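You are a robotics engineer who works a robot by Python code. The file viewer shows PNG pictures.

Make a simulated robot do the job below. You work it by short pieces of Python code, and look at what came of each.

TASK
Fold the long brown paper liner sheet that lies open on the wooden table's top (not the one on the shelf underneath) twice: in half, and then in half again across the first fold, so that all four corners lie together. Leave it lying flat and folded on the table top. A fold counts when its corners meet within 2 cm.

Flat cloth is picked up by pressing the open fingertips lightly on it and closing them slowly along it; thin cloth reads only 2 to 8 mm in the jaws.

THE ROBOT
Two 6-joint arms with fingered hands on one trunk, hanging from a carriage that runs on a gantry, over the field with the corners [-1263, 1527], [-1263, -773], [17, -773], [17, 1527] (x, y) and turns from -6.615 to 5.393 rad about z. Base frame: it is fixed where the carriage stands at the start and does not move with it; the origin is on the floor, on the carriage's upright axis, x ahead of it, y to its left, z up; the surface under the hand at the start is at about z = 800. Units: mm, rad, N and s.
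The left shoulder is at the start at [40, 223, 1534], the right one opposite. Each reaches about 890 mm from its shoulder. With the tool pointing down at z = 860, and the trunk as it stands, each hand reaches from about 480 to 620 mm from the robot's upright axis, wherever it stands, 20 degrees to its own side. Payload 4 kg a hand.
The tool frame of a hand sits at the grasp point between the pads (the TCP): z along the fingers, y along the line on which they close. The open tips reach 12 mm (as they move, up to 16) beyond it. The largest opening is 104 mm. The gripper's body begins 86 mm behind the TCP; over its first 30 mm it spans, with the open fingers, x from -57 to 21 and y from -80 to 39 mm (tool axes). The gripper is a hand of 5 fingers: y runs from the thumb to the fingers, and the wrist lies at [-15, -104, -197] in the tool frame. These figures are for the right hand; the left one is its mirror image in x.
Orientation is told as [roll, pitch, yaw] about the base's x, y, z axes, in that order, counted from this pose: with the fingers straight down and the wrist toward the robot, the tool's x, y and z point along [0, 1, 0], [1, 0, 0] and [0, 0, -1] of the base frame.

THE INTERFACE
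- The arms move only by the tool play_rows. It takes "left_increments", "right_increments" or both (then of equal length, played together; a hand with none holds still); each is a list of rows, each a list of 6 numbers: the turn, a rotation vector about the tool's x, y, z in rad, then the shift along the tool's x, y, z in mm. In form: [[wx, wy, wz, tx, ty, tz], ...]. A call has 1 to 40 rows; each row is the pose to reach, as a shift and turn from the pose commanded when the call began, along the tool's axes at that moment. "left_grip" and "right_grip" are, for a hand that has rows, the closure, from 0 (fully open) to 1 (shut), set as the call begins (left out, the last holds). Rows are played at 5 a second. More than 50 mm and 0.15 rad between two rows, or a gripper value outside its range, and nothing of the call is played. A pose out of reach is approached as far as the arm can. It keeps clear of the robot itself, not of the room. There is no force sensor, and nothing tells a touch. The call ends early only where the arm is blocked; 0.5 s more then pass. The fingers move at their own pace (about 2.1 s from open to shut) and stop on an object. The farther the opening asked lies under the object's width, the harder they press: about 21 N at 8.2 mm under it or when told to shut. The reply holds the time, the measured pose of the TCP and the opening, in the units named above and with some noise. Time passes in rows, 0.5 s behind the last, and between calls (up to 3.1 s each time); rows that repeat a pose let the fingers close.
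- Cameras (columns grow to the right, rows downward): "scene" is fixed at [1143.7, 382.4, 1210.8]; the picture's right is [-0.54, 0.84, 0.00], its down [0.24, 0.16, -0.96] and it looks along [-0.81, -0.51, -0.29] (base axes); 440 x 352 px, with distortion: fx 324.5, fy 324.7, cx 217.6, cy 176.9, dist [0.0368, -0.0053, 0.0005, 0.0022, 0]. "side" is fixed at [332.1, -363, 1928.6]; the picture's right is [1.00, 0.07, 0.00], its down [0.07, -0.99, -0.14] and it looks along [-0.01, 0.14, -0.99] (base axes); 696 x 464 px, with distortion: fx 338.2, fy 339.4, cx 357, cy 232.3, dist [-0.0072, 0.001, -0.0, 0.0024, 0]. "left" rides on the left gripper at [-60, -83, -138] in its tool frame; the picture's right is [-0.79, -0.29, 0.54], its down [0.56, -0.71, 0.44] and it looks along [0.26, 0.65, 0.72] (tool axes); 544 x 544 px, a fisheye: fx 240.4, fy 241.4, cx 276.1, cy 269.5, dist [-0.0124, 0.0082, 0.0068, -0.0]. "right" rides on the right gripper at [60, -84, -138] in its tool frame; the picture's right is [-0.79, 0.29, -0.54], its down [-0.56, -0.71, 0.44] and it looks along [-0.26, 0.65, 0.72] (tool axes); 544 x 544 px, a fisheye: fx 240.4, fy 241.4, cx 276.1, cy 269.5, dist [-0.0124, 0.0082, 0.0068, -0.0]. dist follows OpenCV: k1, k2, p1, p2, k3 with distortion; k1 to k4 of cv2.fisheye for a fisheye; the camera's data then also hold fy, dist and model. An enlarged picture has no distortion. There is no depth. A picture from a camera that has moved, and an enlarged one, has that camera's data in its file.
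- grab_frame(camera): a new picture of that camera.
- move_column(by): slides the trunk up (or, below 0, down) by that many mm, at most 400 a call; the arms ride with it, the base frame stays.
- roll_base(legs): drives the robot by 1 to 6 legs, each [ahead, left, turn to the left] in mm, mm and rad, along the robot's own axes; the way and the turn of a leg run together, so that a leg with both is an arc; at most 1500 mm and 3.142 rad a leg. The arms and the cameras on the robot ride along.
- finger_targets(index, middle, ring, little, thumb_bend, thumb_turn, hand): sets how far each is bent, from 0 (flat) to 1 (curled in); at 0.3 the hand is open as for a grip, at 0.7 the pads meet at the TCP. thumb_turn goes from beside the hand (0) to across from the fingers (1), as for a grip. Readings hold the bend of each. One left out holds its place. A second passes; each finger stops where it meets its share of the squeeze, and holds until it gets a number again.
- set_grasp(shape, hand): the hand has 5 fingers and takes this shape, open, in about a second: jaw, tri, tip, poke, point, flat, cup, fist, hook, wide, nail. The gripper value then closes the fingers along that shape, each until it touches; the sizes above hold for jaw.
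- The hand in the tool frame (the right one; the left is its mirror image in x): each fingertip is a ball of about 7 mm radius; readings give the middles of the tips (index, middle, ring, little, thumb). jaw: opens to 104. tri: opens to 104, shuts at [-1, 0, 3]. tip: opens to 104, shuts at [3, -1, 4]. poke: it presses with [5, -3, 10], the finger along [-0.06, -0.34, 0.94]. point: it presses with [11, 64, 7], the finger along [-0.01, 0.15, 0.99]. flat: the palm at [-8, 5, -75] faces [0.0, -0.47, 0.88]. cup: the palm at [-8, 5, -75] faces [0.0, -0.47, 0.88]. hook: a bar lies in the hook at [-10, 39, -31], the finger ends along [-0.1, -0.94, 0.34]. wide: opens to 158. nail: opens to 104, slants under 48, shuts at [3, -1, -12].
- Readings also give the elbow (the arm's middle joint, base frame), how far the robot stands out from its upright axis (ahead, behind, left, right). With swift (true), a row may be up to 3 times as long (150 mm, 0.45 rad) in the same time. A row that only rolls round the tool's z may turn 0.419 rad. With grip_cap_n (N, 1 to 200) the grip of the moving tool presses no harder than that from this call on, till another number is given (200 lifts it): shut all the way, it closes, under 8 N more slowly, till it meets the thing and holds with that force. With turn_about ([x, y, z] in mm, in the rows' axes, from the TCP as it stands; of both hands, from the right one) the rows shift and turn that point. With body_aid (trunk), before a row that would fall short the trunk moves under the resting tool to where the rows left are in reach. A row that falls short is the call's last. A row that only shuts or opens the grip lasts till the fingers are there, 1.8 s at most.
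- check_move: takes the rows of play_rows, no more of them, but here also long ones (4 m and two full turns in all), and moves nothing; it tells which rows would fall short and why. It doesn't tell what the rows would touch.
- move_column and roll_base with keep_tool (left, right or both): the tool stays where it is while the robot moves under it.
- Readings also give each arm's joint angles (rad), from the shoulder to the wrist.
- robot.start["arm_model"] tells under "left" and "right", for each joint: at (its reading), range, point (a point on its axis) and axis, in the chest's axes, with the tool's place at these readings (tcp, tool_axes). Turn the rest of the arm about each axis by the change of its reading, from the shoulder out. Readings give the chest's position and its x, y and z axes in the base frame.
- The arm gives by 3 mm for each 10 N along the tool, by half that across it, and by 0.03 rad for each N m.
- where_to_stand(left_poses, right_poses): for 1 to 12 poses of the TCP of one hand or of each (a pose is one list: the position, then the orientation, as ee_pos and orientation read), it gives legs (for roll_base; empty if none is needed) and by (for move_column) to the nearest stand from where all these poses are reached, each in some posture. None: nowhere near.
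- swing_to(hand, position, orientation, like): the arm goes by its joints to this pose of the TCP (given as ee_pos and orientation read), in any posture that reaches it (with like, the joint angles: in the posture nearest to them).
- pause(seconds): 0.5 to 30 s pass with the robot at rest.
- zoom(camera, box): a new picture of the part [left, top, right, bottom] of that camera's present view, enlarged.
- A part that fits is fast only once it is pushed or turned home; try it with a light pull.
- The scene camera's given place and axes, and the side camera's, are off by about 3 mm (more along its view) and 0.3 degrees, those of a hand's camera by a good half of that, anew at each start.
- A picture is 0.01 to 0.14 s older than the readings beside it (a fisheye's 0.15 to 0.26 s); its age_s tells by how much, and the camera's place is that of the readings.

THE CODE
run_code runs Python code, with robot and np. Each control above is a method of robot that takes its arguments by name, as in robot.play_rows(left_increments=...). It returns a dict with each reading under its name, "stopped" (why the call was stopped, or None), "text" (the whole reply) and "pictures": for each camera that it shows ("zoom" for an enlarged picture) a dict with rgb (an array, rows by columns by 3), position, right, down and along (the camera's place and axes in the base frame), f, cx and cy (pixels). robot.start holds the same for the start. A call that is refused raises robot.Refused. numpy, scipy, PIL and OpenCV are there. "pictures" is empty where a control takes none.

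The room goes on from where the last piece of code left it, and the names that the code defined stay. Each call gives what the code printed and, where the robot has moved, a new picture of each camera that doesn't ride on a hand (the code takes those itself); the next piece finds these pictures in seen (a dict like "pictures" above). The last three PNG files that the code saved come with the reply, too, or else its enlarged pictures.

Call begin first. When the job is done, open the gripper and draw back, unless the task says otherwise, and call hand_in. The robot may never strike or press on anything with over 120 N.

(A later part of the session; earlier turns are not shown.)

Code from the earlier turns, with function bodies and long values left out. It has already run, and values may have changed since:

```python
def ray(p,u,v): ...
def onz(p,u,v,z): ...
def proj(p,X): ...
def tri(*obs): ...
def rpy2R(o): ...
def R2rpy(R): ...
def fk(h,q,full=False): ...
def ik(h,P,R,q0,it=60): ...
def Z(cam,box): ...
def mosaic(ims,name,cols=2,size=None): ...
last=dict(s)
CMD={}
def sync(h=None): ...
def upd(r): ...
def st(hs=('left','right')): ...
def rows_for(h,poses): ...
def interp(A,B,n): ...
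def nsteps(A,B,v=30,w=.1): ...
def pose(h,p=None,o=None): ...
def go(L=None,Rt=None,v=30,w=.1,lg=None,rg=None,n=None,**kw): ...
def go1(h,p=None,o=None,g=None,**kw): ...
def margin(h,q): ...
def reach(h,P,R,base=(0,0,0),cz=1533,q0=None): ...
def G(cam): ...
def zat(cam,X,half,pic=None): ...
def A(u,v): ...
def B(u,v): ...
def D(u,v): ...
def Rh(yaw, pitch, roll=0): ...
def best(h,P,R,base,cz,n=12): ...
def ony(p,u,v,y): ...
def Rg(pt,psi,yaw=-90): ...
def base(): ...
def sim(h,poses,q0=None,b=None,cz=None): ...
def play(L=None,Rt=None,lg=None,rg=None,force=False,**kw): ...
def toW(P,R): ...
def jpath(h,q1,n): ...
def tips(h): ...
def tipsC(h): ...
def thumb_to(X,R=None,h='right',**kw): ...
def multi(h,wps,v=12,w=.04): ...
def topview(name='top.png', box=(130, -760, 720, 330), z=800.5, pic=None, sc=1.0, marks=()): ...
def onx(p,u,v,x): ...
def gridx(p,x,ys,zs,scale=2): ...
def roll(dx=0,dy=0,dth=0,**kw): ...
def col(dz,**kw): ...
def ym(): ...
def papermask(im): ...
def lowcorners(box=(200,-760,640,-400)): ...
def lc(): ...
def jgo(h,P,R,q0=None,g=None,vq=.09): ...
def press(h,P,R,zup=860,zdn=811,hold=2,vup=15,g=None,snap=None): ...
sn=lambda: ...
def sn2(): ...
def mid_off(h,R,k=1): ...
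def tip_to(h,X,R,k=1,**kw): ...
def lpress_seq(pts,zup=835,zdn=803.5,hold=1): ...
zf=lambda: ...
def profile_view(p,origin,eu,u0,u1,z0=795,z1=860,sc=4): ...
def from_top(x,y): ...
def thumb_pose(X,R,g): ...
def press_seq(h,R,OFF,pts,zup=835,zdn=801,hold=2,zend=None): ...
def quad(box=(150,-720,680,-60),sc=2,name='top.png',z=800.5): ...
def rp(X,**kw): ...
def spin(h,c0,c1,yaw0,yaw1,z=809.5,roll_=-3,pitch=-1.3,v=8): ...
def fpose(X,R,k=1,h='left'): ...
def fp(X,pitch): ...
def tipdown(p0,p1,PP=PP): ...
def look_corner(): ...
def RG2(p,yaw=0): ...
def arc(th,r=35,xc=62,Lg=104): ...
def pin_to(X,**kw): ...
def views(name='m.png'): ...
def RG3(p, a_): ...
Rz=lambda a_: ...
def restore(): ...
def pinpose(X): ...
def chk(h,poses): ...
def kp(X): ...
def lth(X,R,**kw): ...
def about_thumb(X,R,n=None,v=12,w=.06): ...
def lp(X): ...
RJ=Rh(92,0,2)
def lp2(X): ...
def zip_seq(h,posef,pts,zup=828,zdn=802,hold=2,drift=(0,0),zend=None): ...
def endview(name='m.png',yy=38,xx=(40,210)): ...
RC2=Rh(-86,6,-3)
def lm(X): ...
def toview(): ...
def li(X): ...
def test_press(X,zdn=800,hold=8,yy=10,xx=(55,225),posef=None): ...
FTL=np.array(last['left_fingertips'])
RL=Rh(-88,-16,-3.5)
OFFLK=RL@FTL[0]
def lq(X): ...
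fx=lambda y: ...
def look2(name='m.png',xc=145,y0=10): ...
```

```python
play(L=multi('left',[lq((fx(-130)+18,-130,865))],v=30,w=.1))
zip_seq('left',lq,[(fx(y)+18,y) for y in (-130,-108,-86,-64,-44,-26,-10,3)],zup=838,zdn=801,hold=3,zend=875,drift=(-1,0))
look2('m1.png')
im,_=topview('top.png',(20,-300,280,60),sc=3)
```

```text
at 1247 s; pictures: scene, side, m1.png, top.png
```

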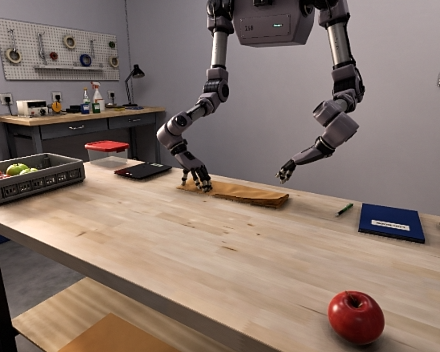

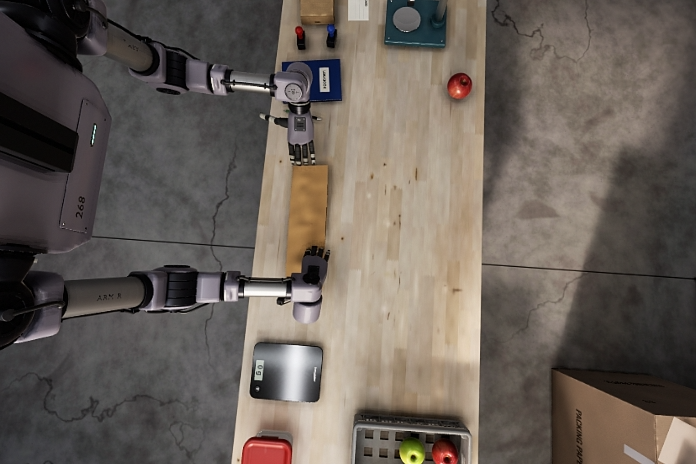

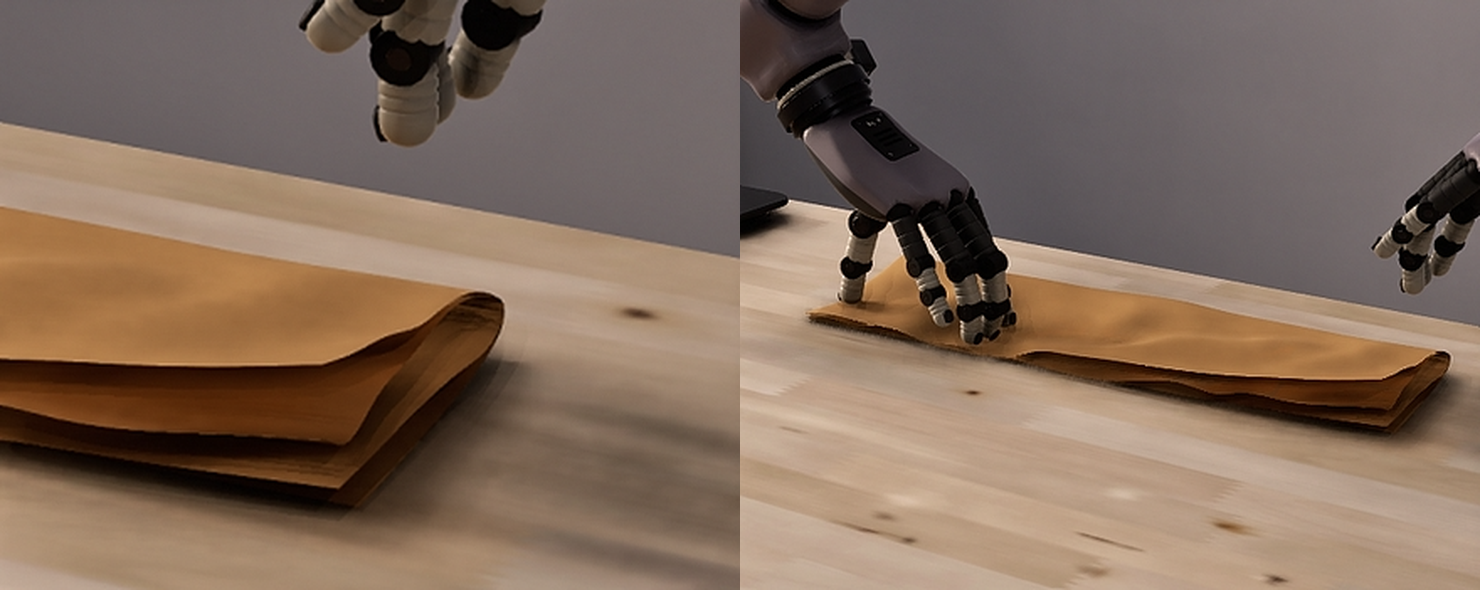

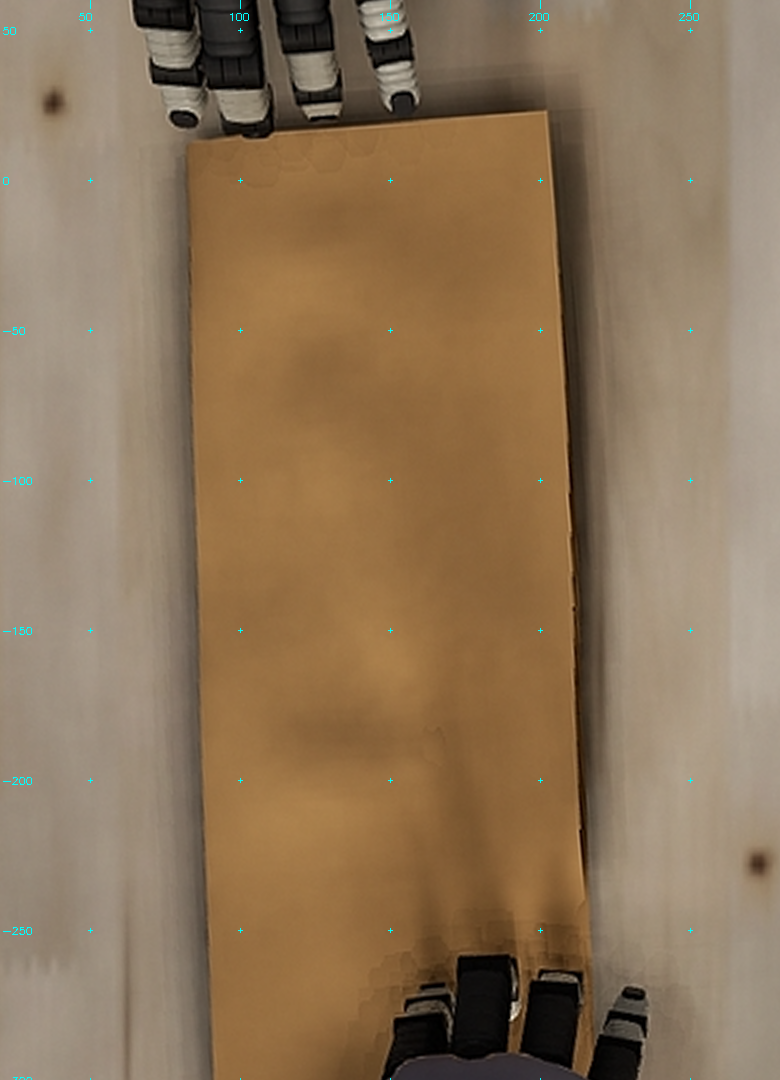

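```python
fx=lambda y: np.interp(y,[-410,-300,-150,10],[94,90,86,83])
play(L=multi('left',[lq((fx(-245)+48,-120,880)),lq((fx(-245)+48,-245,860))],v=30,w=.1))
zip_seq('left',lq,[(fx(y)+48,y) for y in (-245,-220,-195,-170,-145,-120,-95,-70,-45,-22,0)],zup=838,zdn=801,hold=4,zend=875)
look2('m1.png')
im,_=topview('top.png',(20,-300,280,60),sc=3)
```

```text
at 1293 s; pictures: scene, side, m1.png, top.png
```

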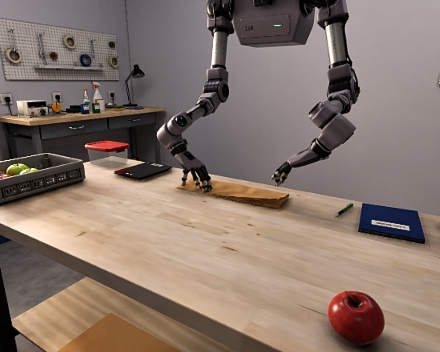

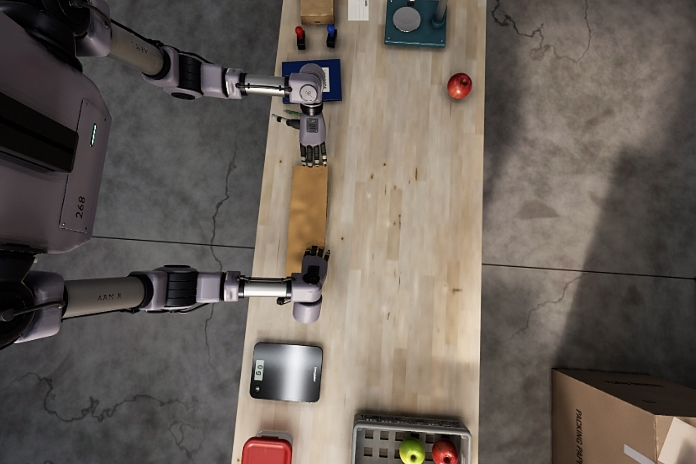

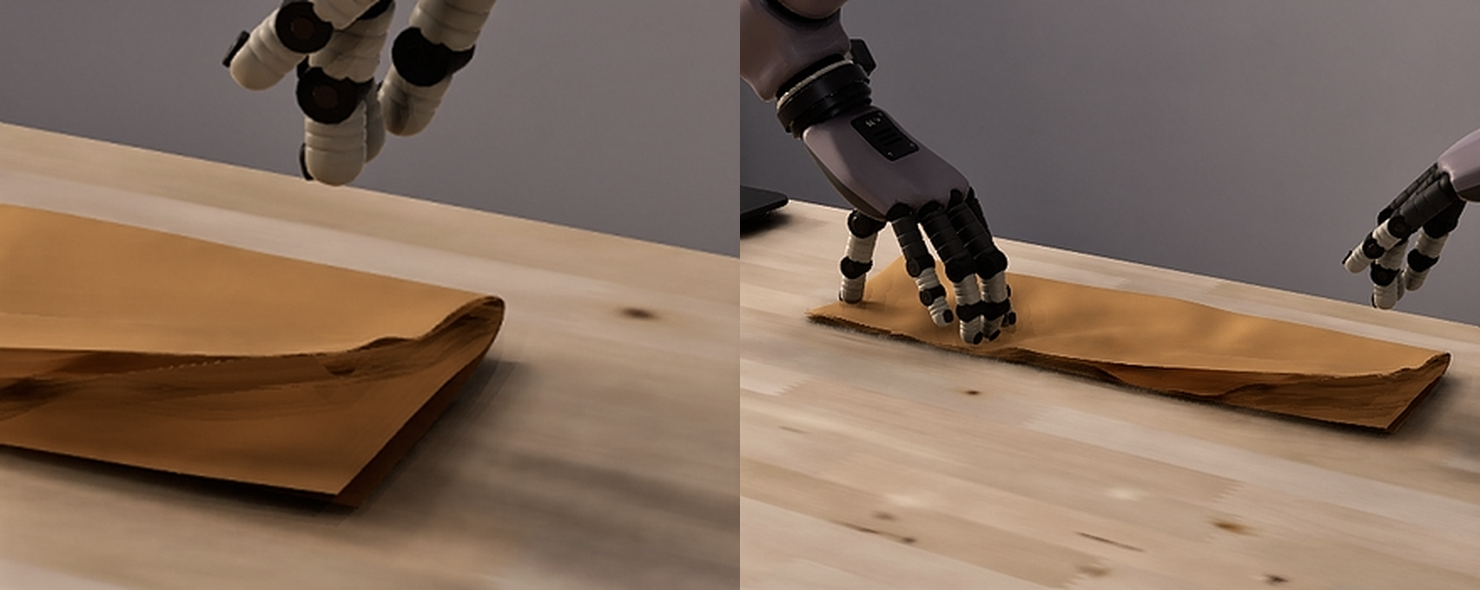

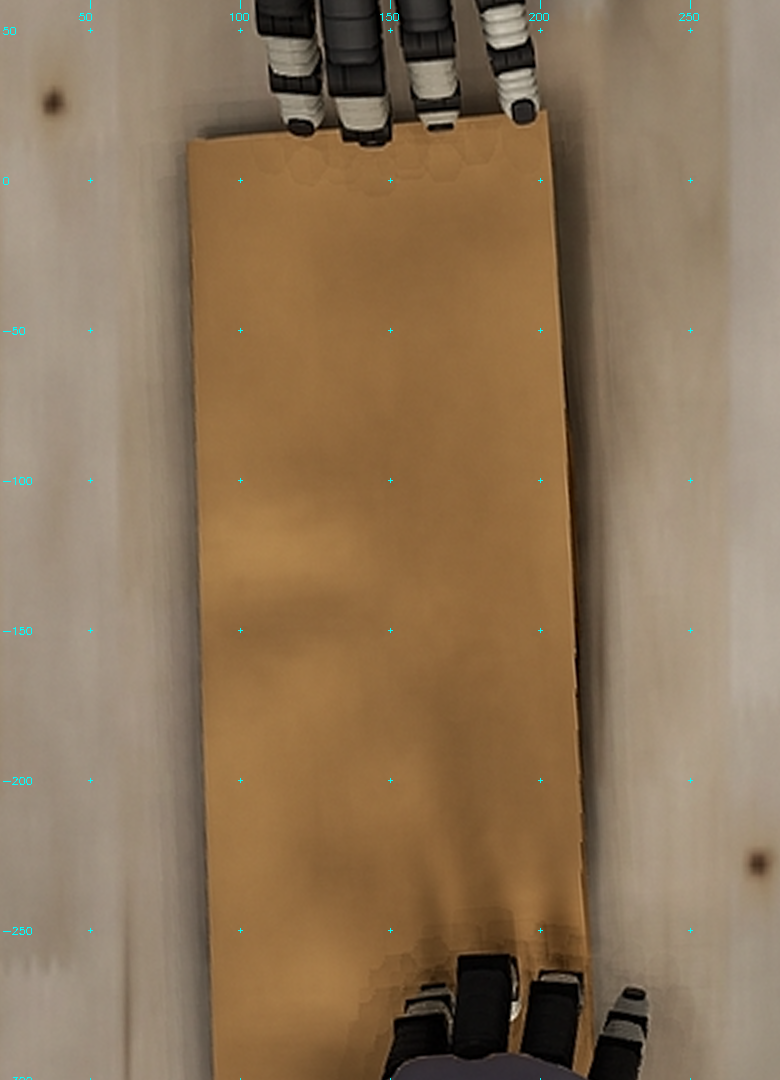

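```python
play(L=multi('left',[((150,50,910),RC2)],v=25,w=.1))
upd(robot.set_grasp(shape='jaw',hand='left'))
play(L=multi('left',[((150,50,905),RC2)],v=25,w=.1),lg=.72)
col(-20,keep_tool='right');play(Rt=multi('right',[((176,-336,810),RJ)],v=4));print(base())
PV=(np.array((180,92,872.)),Rh(-84,-33,0))
toview();endview(yy=10,xx=(55,225))
```

```text
((-206.7, -214.4, 0.016), 1469.7)
[105.6 229.7 944.8] [[177.  70. 881.]
 [193.  72. 882.]
 [211.  75. 885.]
 [231.  84. 896.]
 [179. 109. 859.]]
at 1303 s; pictures: scene, side, m.png
```

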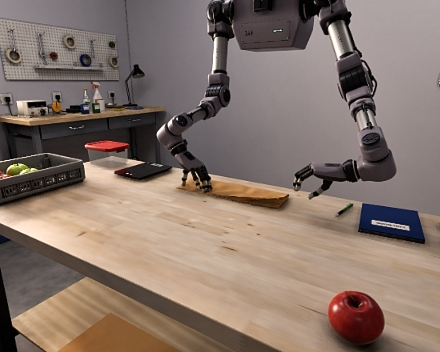

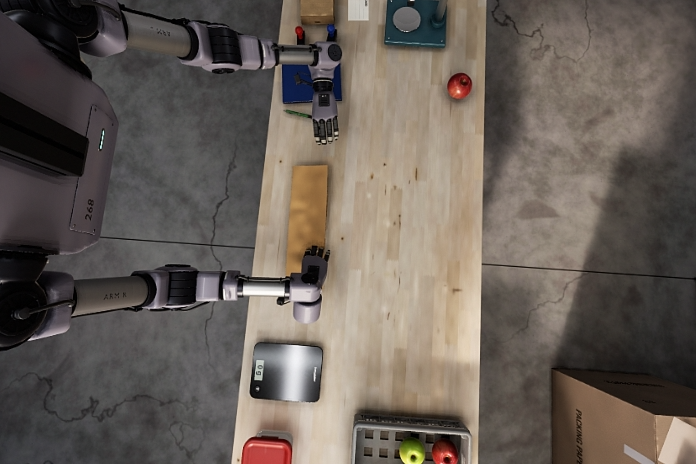

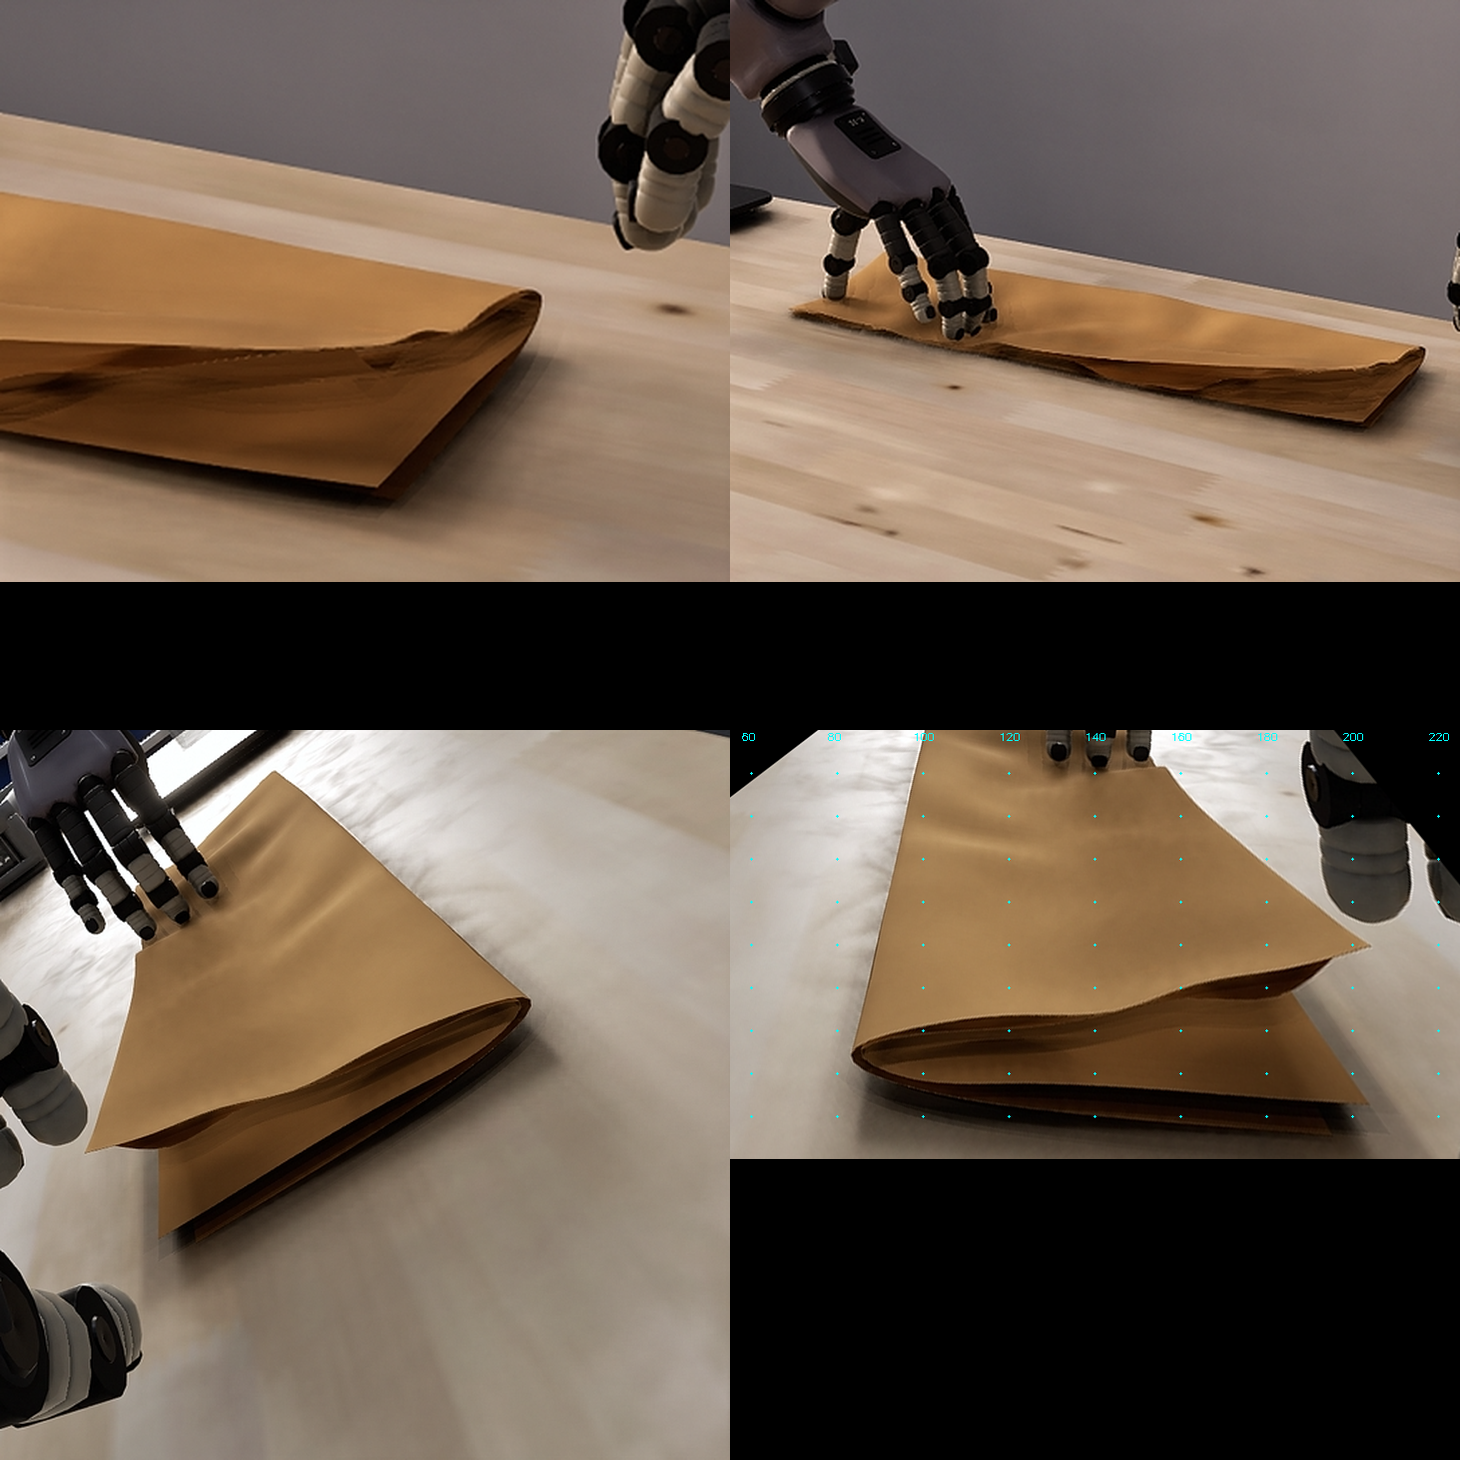

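```python
test_press((158,0),zdn=800,hold=30)
```

```text
[[ 1.409e+02 -1.300e+00  8.092e+02]
 [ 1.576e+02 -5.000e-01  8.085e+02]
 [ 1.762e+02  4.000e-01  8.106e+02]
 [ 1.980e+02 -4.000e-01  8.205e+02]
 [ 1.459e+02  4.370e+01  8.129e+02]]
at 1318 s; pictures: scene, side, m.png
```

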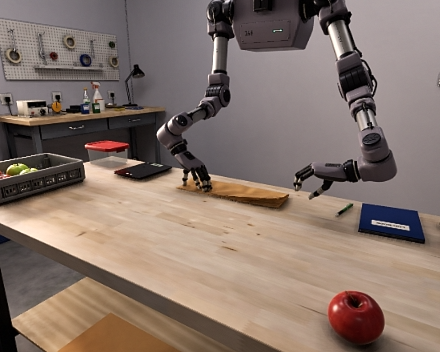

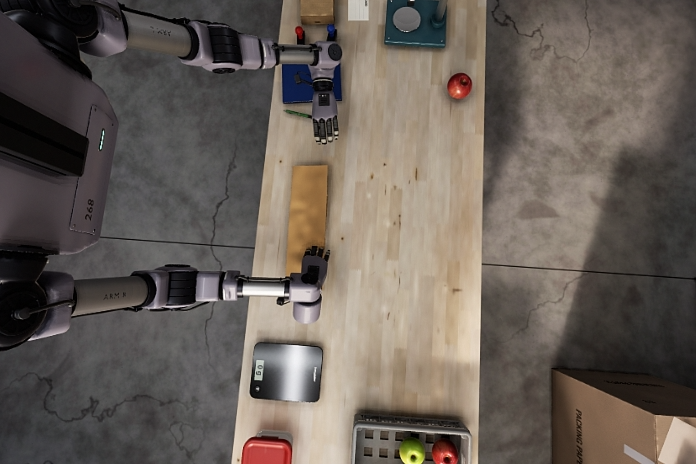

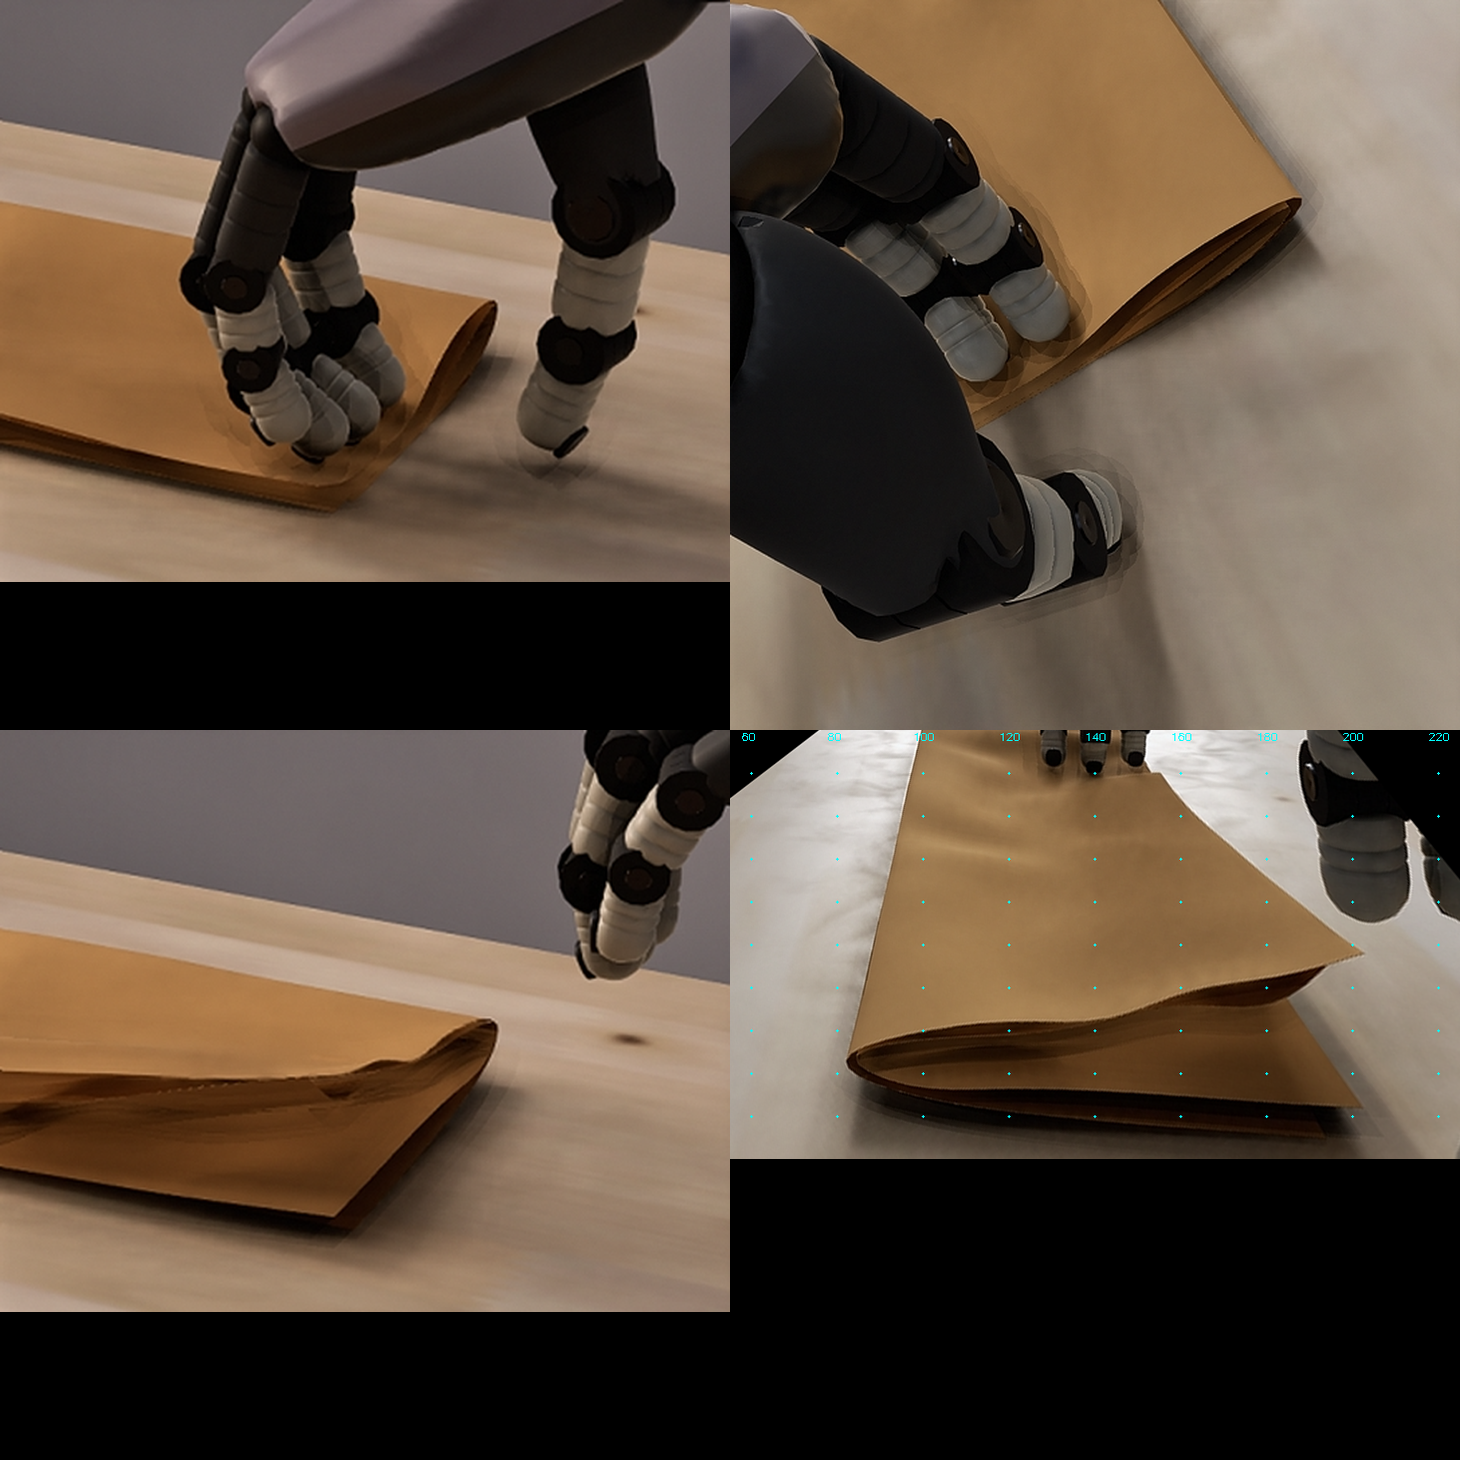

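```python
def rlift():
    P,R=CMD['right']
    play(Rt=multi('right',[(P+[0,0,16],R)],v=5)+[(P+[0,0,16],R)])
    play(Rt=multi('right',[((P[0],P[1]-17,880),Rh(92,-8,2)),((P[0]-10,P[1]-130,950),Rh(92,-8,2))],v=25))
rlift()
endview(yy=10,xx=(55,225))
im,_=topview('top.png',(-20,-460,280,80),sc=2.5)
```

```text
[103.3 230.7 944.4] [[175.  71. 882.]
 [191.  74. 882.]
 [209.  78. 886.]
 [229.  86. 896.]
 [177. 110. 859.]]
at 1326 s; pictures: scene, side, m.png, top.png
```

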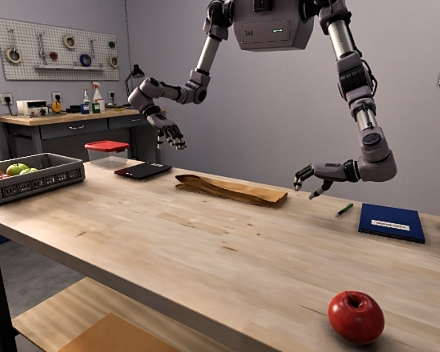

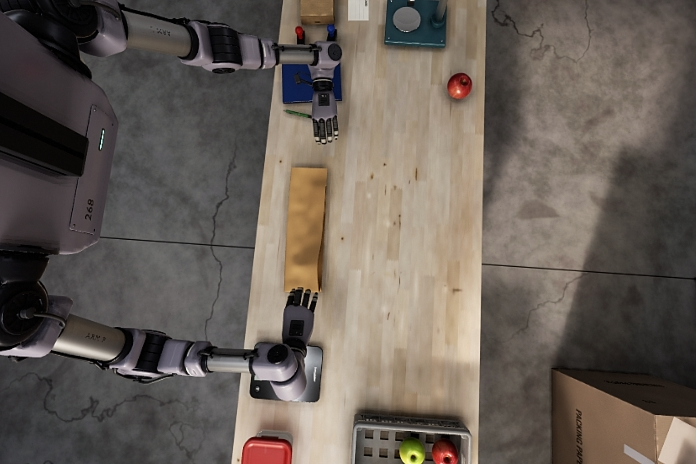

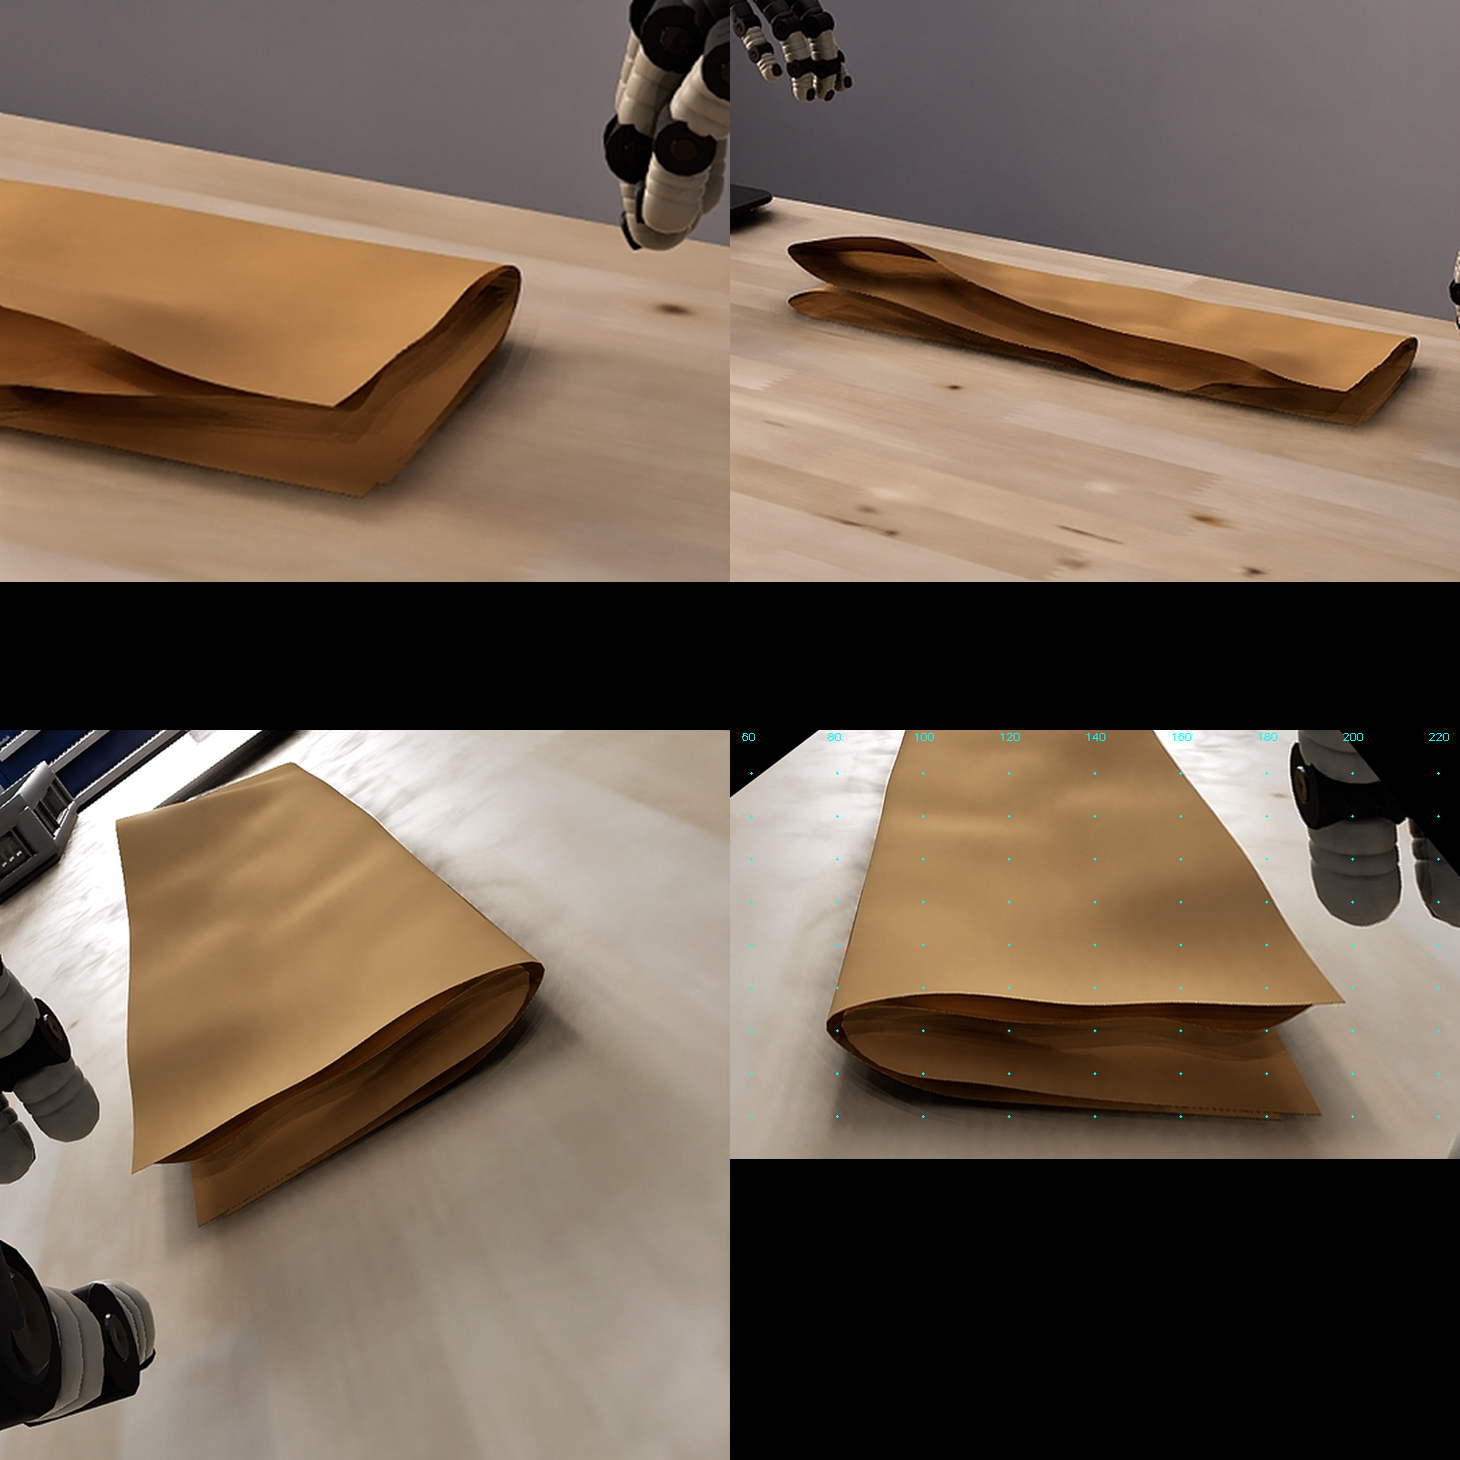

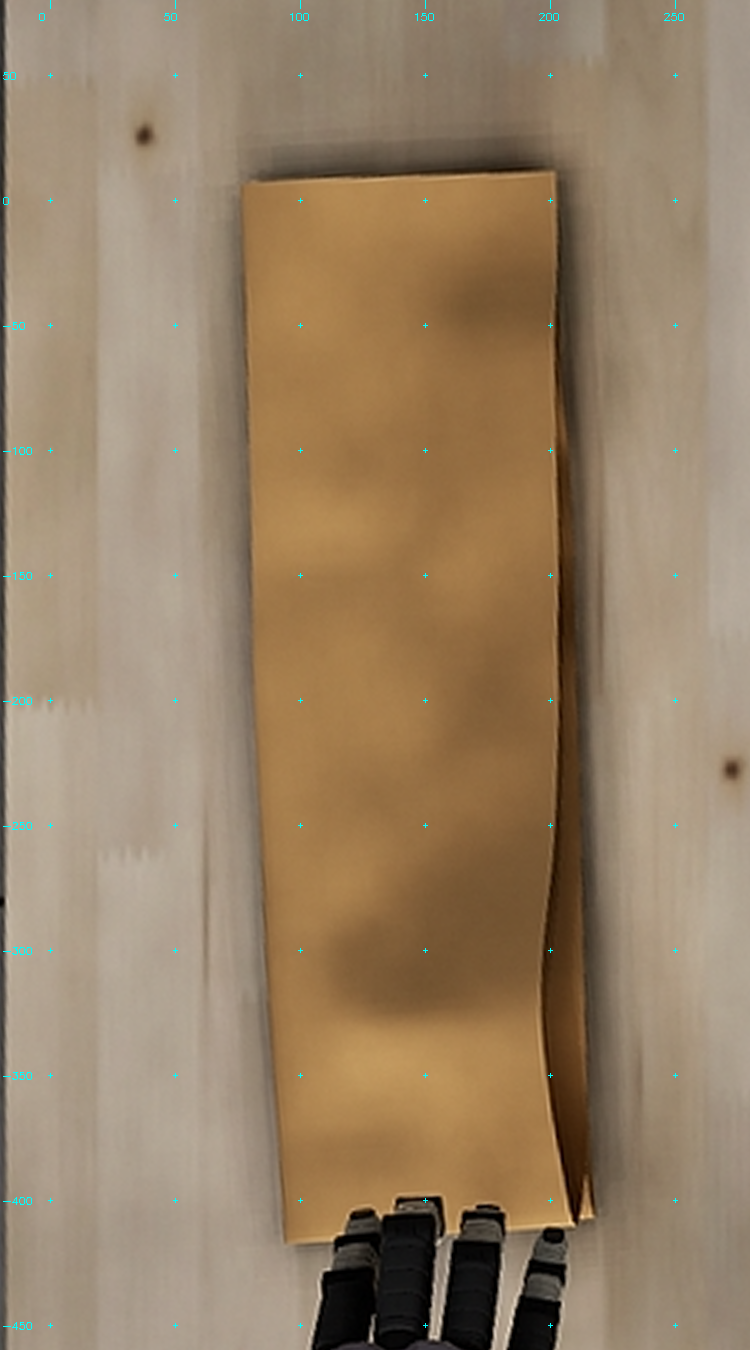

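```python
before=zat('scene',(200,-350,825),26)
RR=Rh(94.6,6,5)
play(Rt=multi('right',[((160,-450,900),RR)],v=25),rg=.5);upd(robot.pause(seconds=.5))
FR=np.array(last['right_fingertips']);OFFRM=RR@FR[1];print((FR@RR.T-OFFRM).round(1))
def rm(X): return (np.array(X,float)-OFFRM,RR)
ly=lambda x: -418+(x-94)*0.081
play(Rt=multi('right',[rm((185,ly(185)+4,870))],v=20))
play(Rt=multi('right',[rm((185,ly(185)+4,812))],v=8)+interp(rm((185,ly(185)+4,812)),rm((185,ly(185)+4,797)),4)+[rm((185,ly(185)+4,797))]*5)
print(tips('right').round(1))
dur=zat('scene',(200,-350,825),26);cr=G('right');zr=zat('right',(170,-410,805),90,cr)
play(Rt=multi('right',[rm((185,ly(185)+4,830)),rm((180,-440,900))],v=12))
mosaic([before,dur,zr,zat('scene',(200,-350,825),26)],'m.png',2,size=730)
```

```text
[[-18.2  -0.7   1.6]
 [  0.    0.    0. ]
 [ 20.    2.2   1.3]
 [ 41.1   5.6  12.2]
 [ -3.8 -66.8   9. ]]
[[ 165.3 -407.2  808.4]
 [ 183.8 -405.8  808.3]
 [ 202.4 -402.5  808.8]
 [ 224.  -399.6  819.1]
 [ 180.  -472.6  814.7]]
at 1337 s; pictures: scene, side, m.png
```

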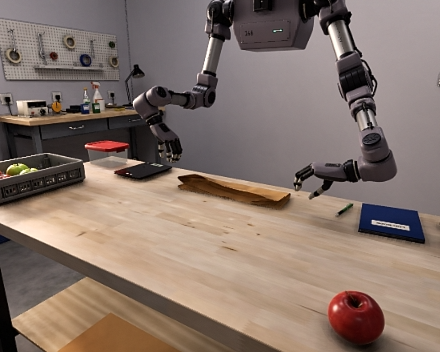

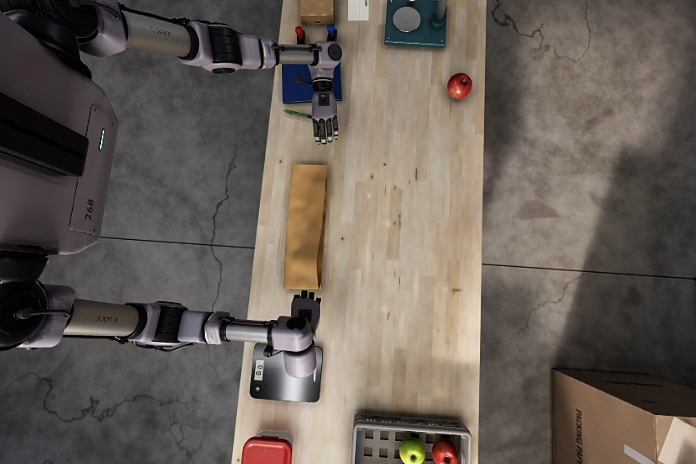

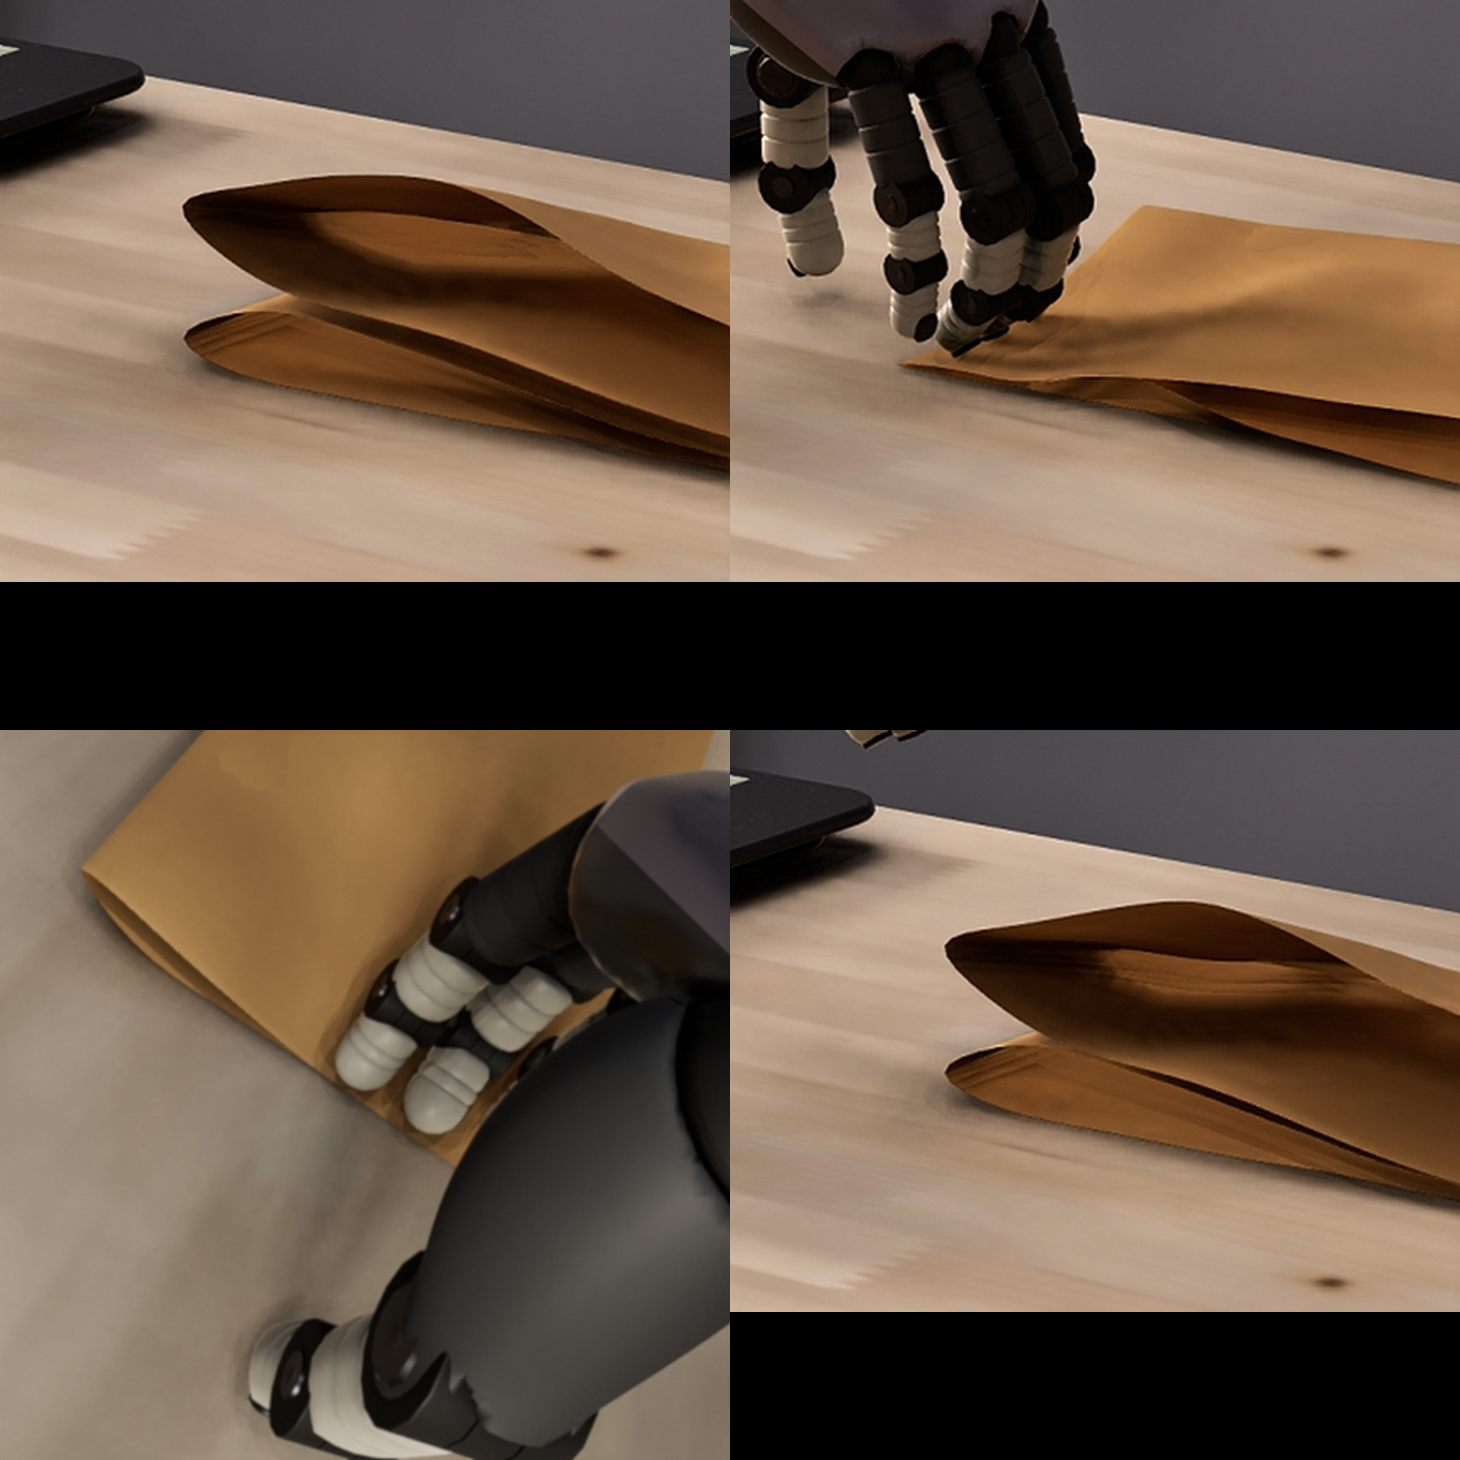

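```python
def lens_end():
    im,raw=topview(None,(60,-470,260,-330),sc=3)
    m=papermask(raw);col_=m[:,int((170-60)*3)];v=np.nonzero(col_)[0].max();return -330-v/3
def rpress(X,zdn,hold=4):
    play(Rt=multi('right',[rm((X[0],X[1],875))],v=25))
    play(Rt=multi('right',[rm((X[0],X[1],813))],v=9)+interp(rm((X[0],X[1],813)),rm((X[0],X[1],zdn)),4)+[rm((X[0],X[1],zdn))]*hold)
    d=zat('scene',(200,-350,825),26)
    play(Rt=multi('right',[rm((X[0],X[1],865)),rm((175,-500,910))],v=14))
    return d,zat('scene',(200,-350,825),26)
play(Rt=multi('right',[rm((175,-500,910))],v=25))
y0=lens_end();print(y0)
r1=rpress((185,y0+42),812.5);y0=lens_end();print(y0)
r2=rpress((185,y0+42),799);y0=lens_end();print(y0)
mosaic([*r1,*r2],'m.png',2,size=730)
```

```text
-402.0
-402.0
-390.3333333333333
at 1356 s; pictures: scene, side, m.png
```

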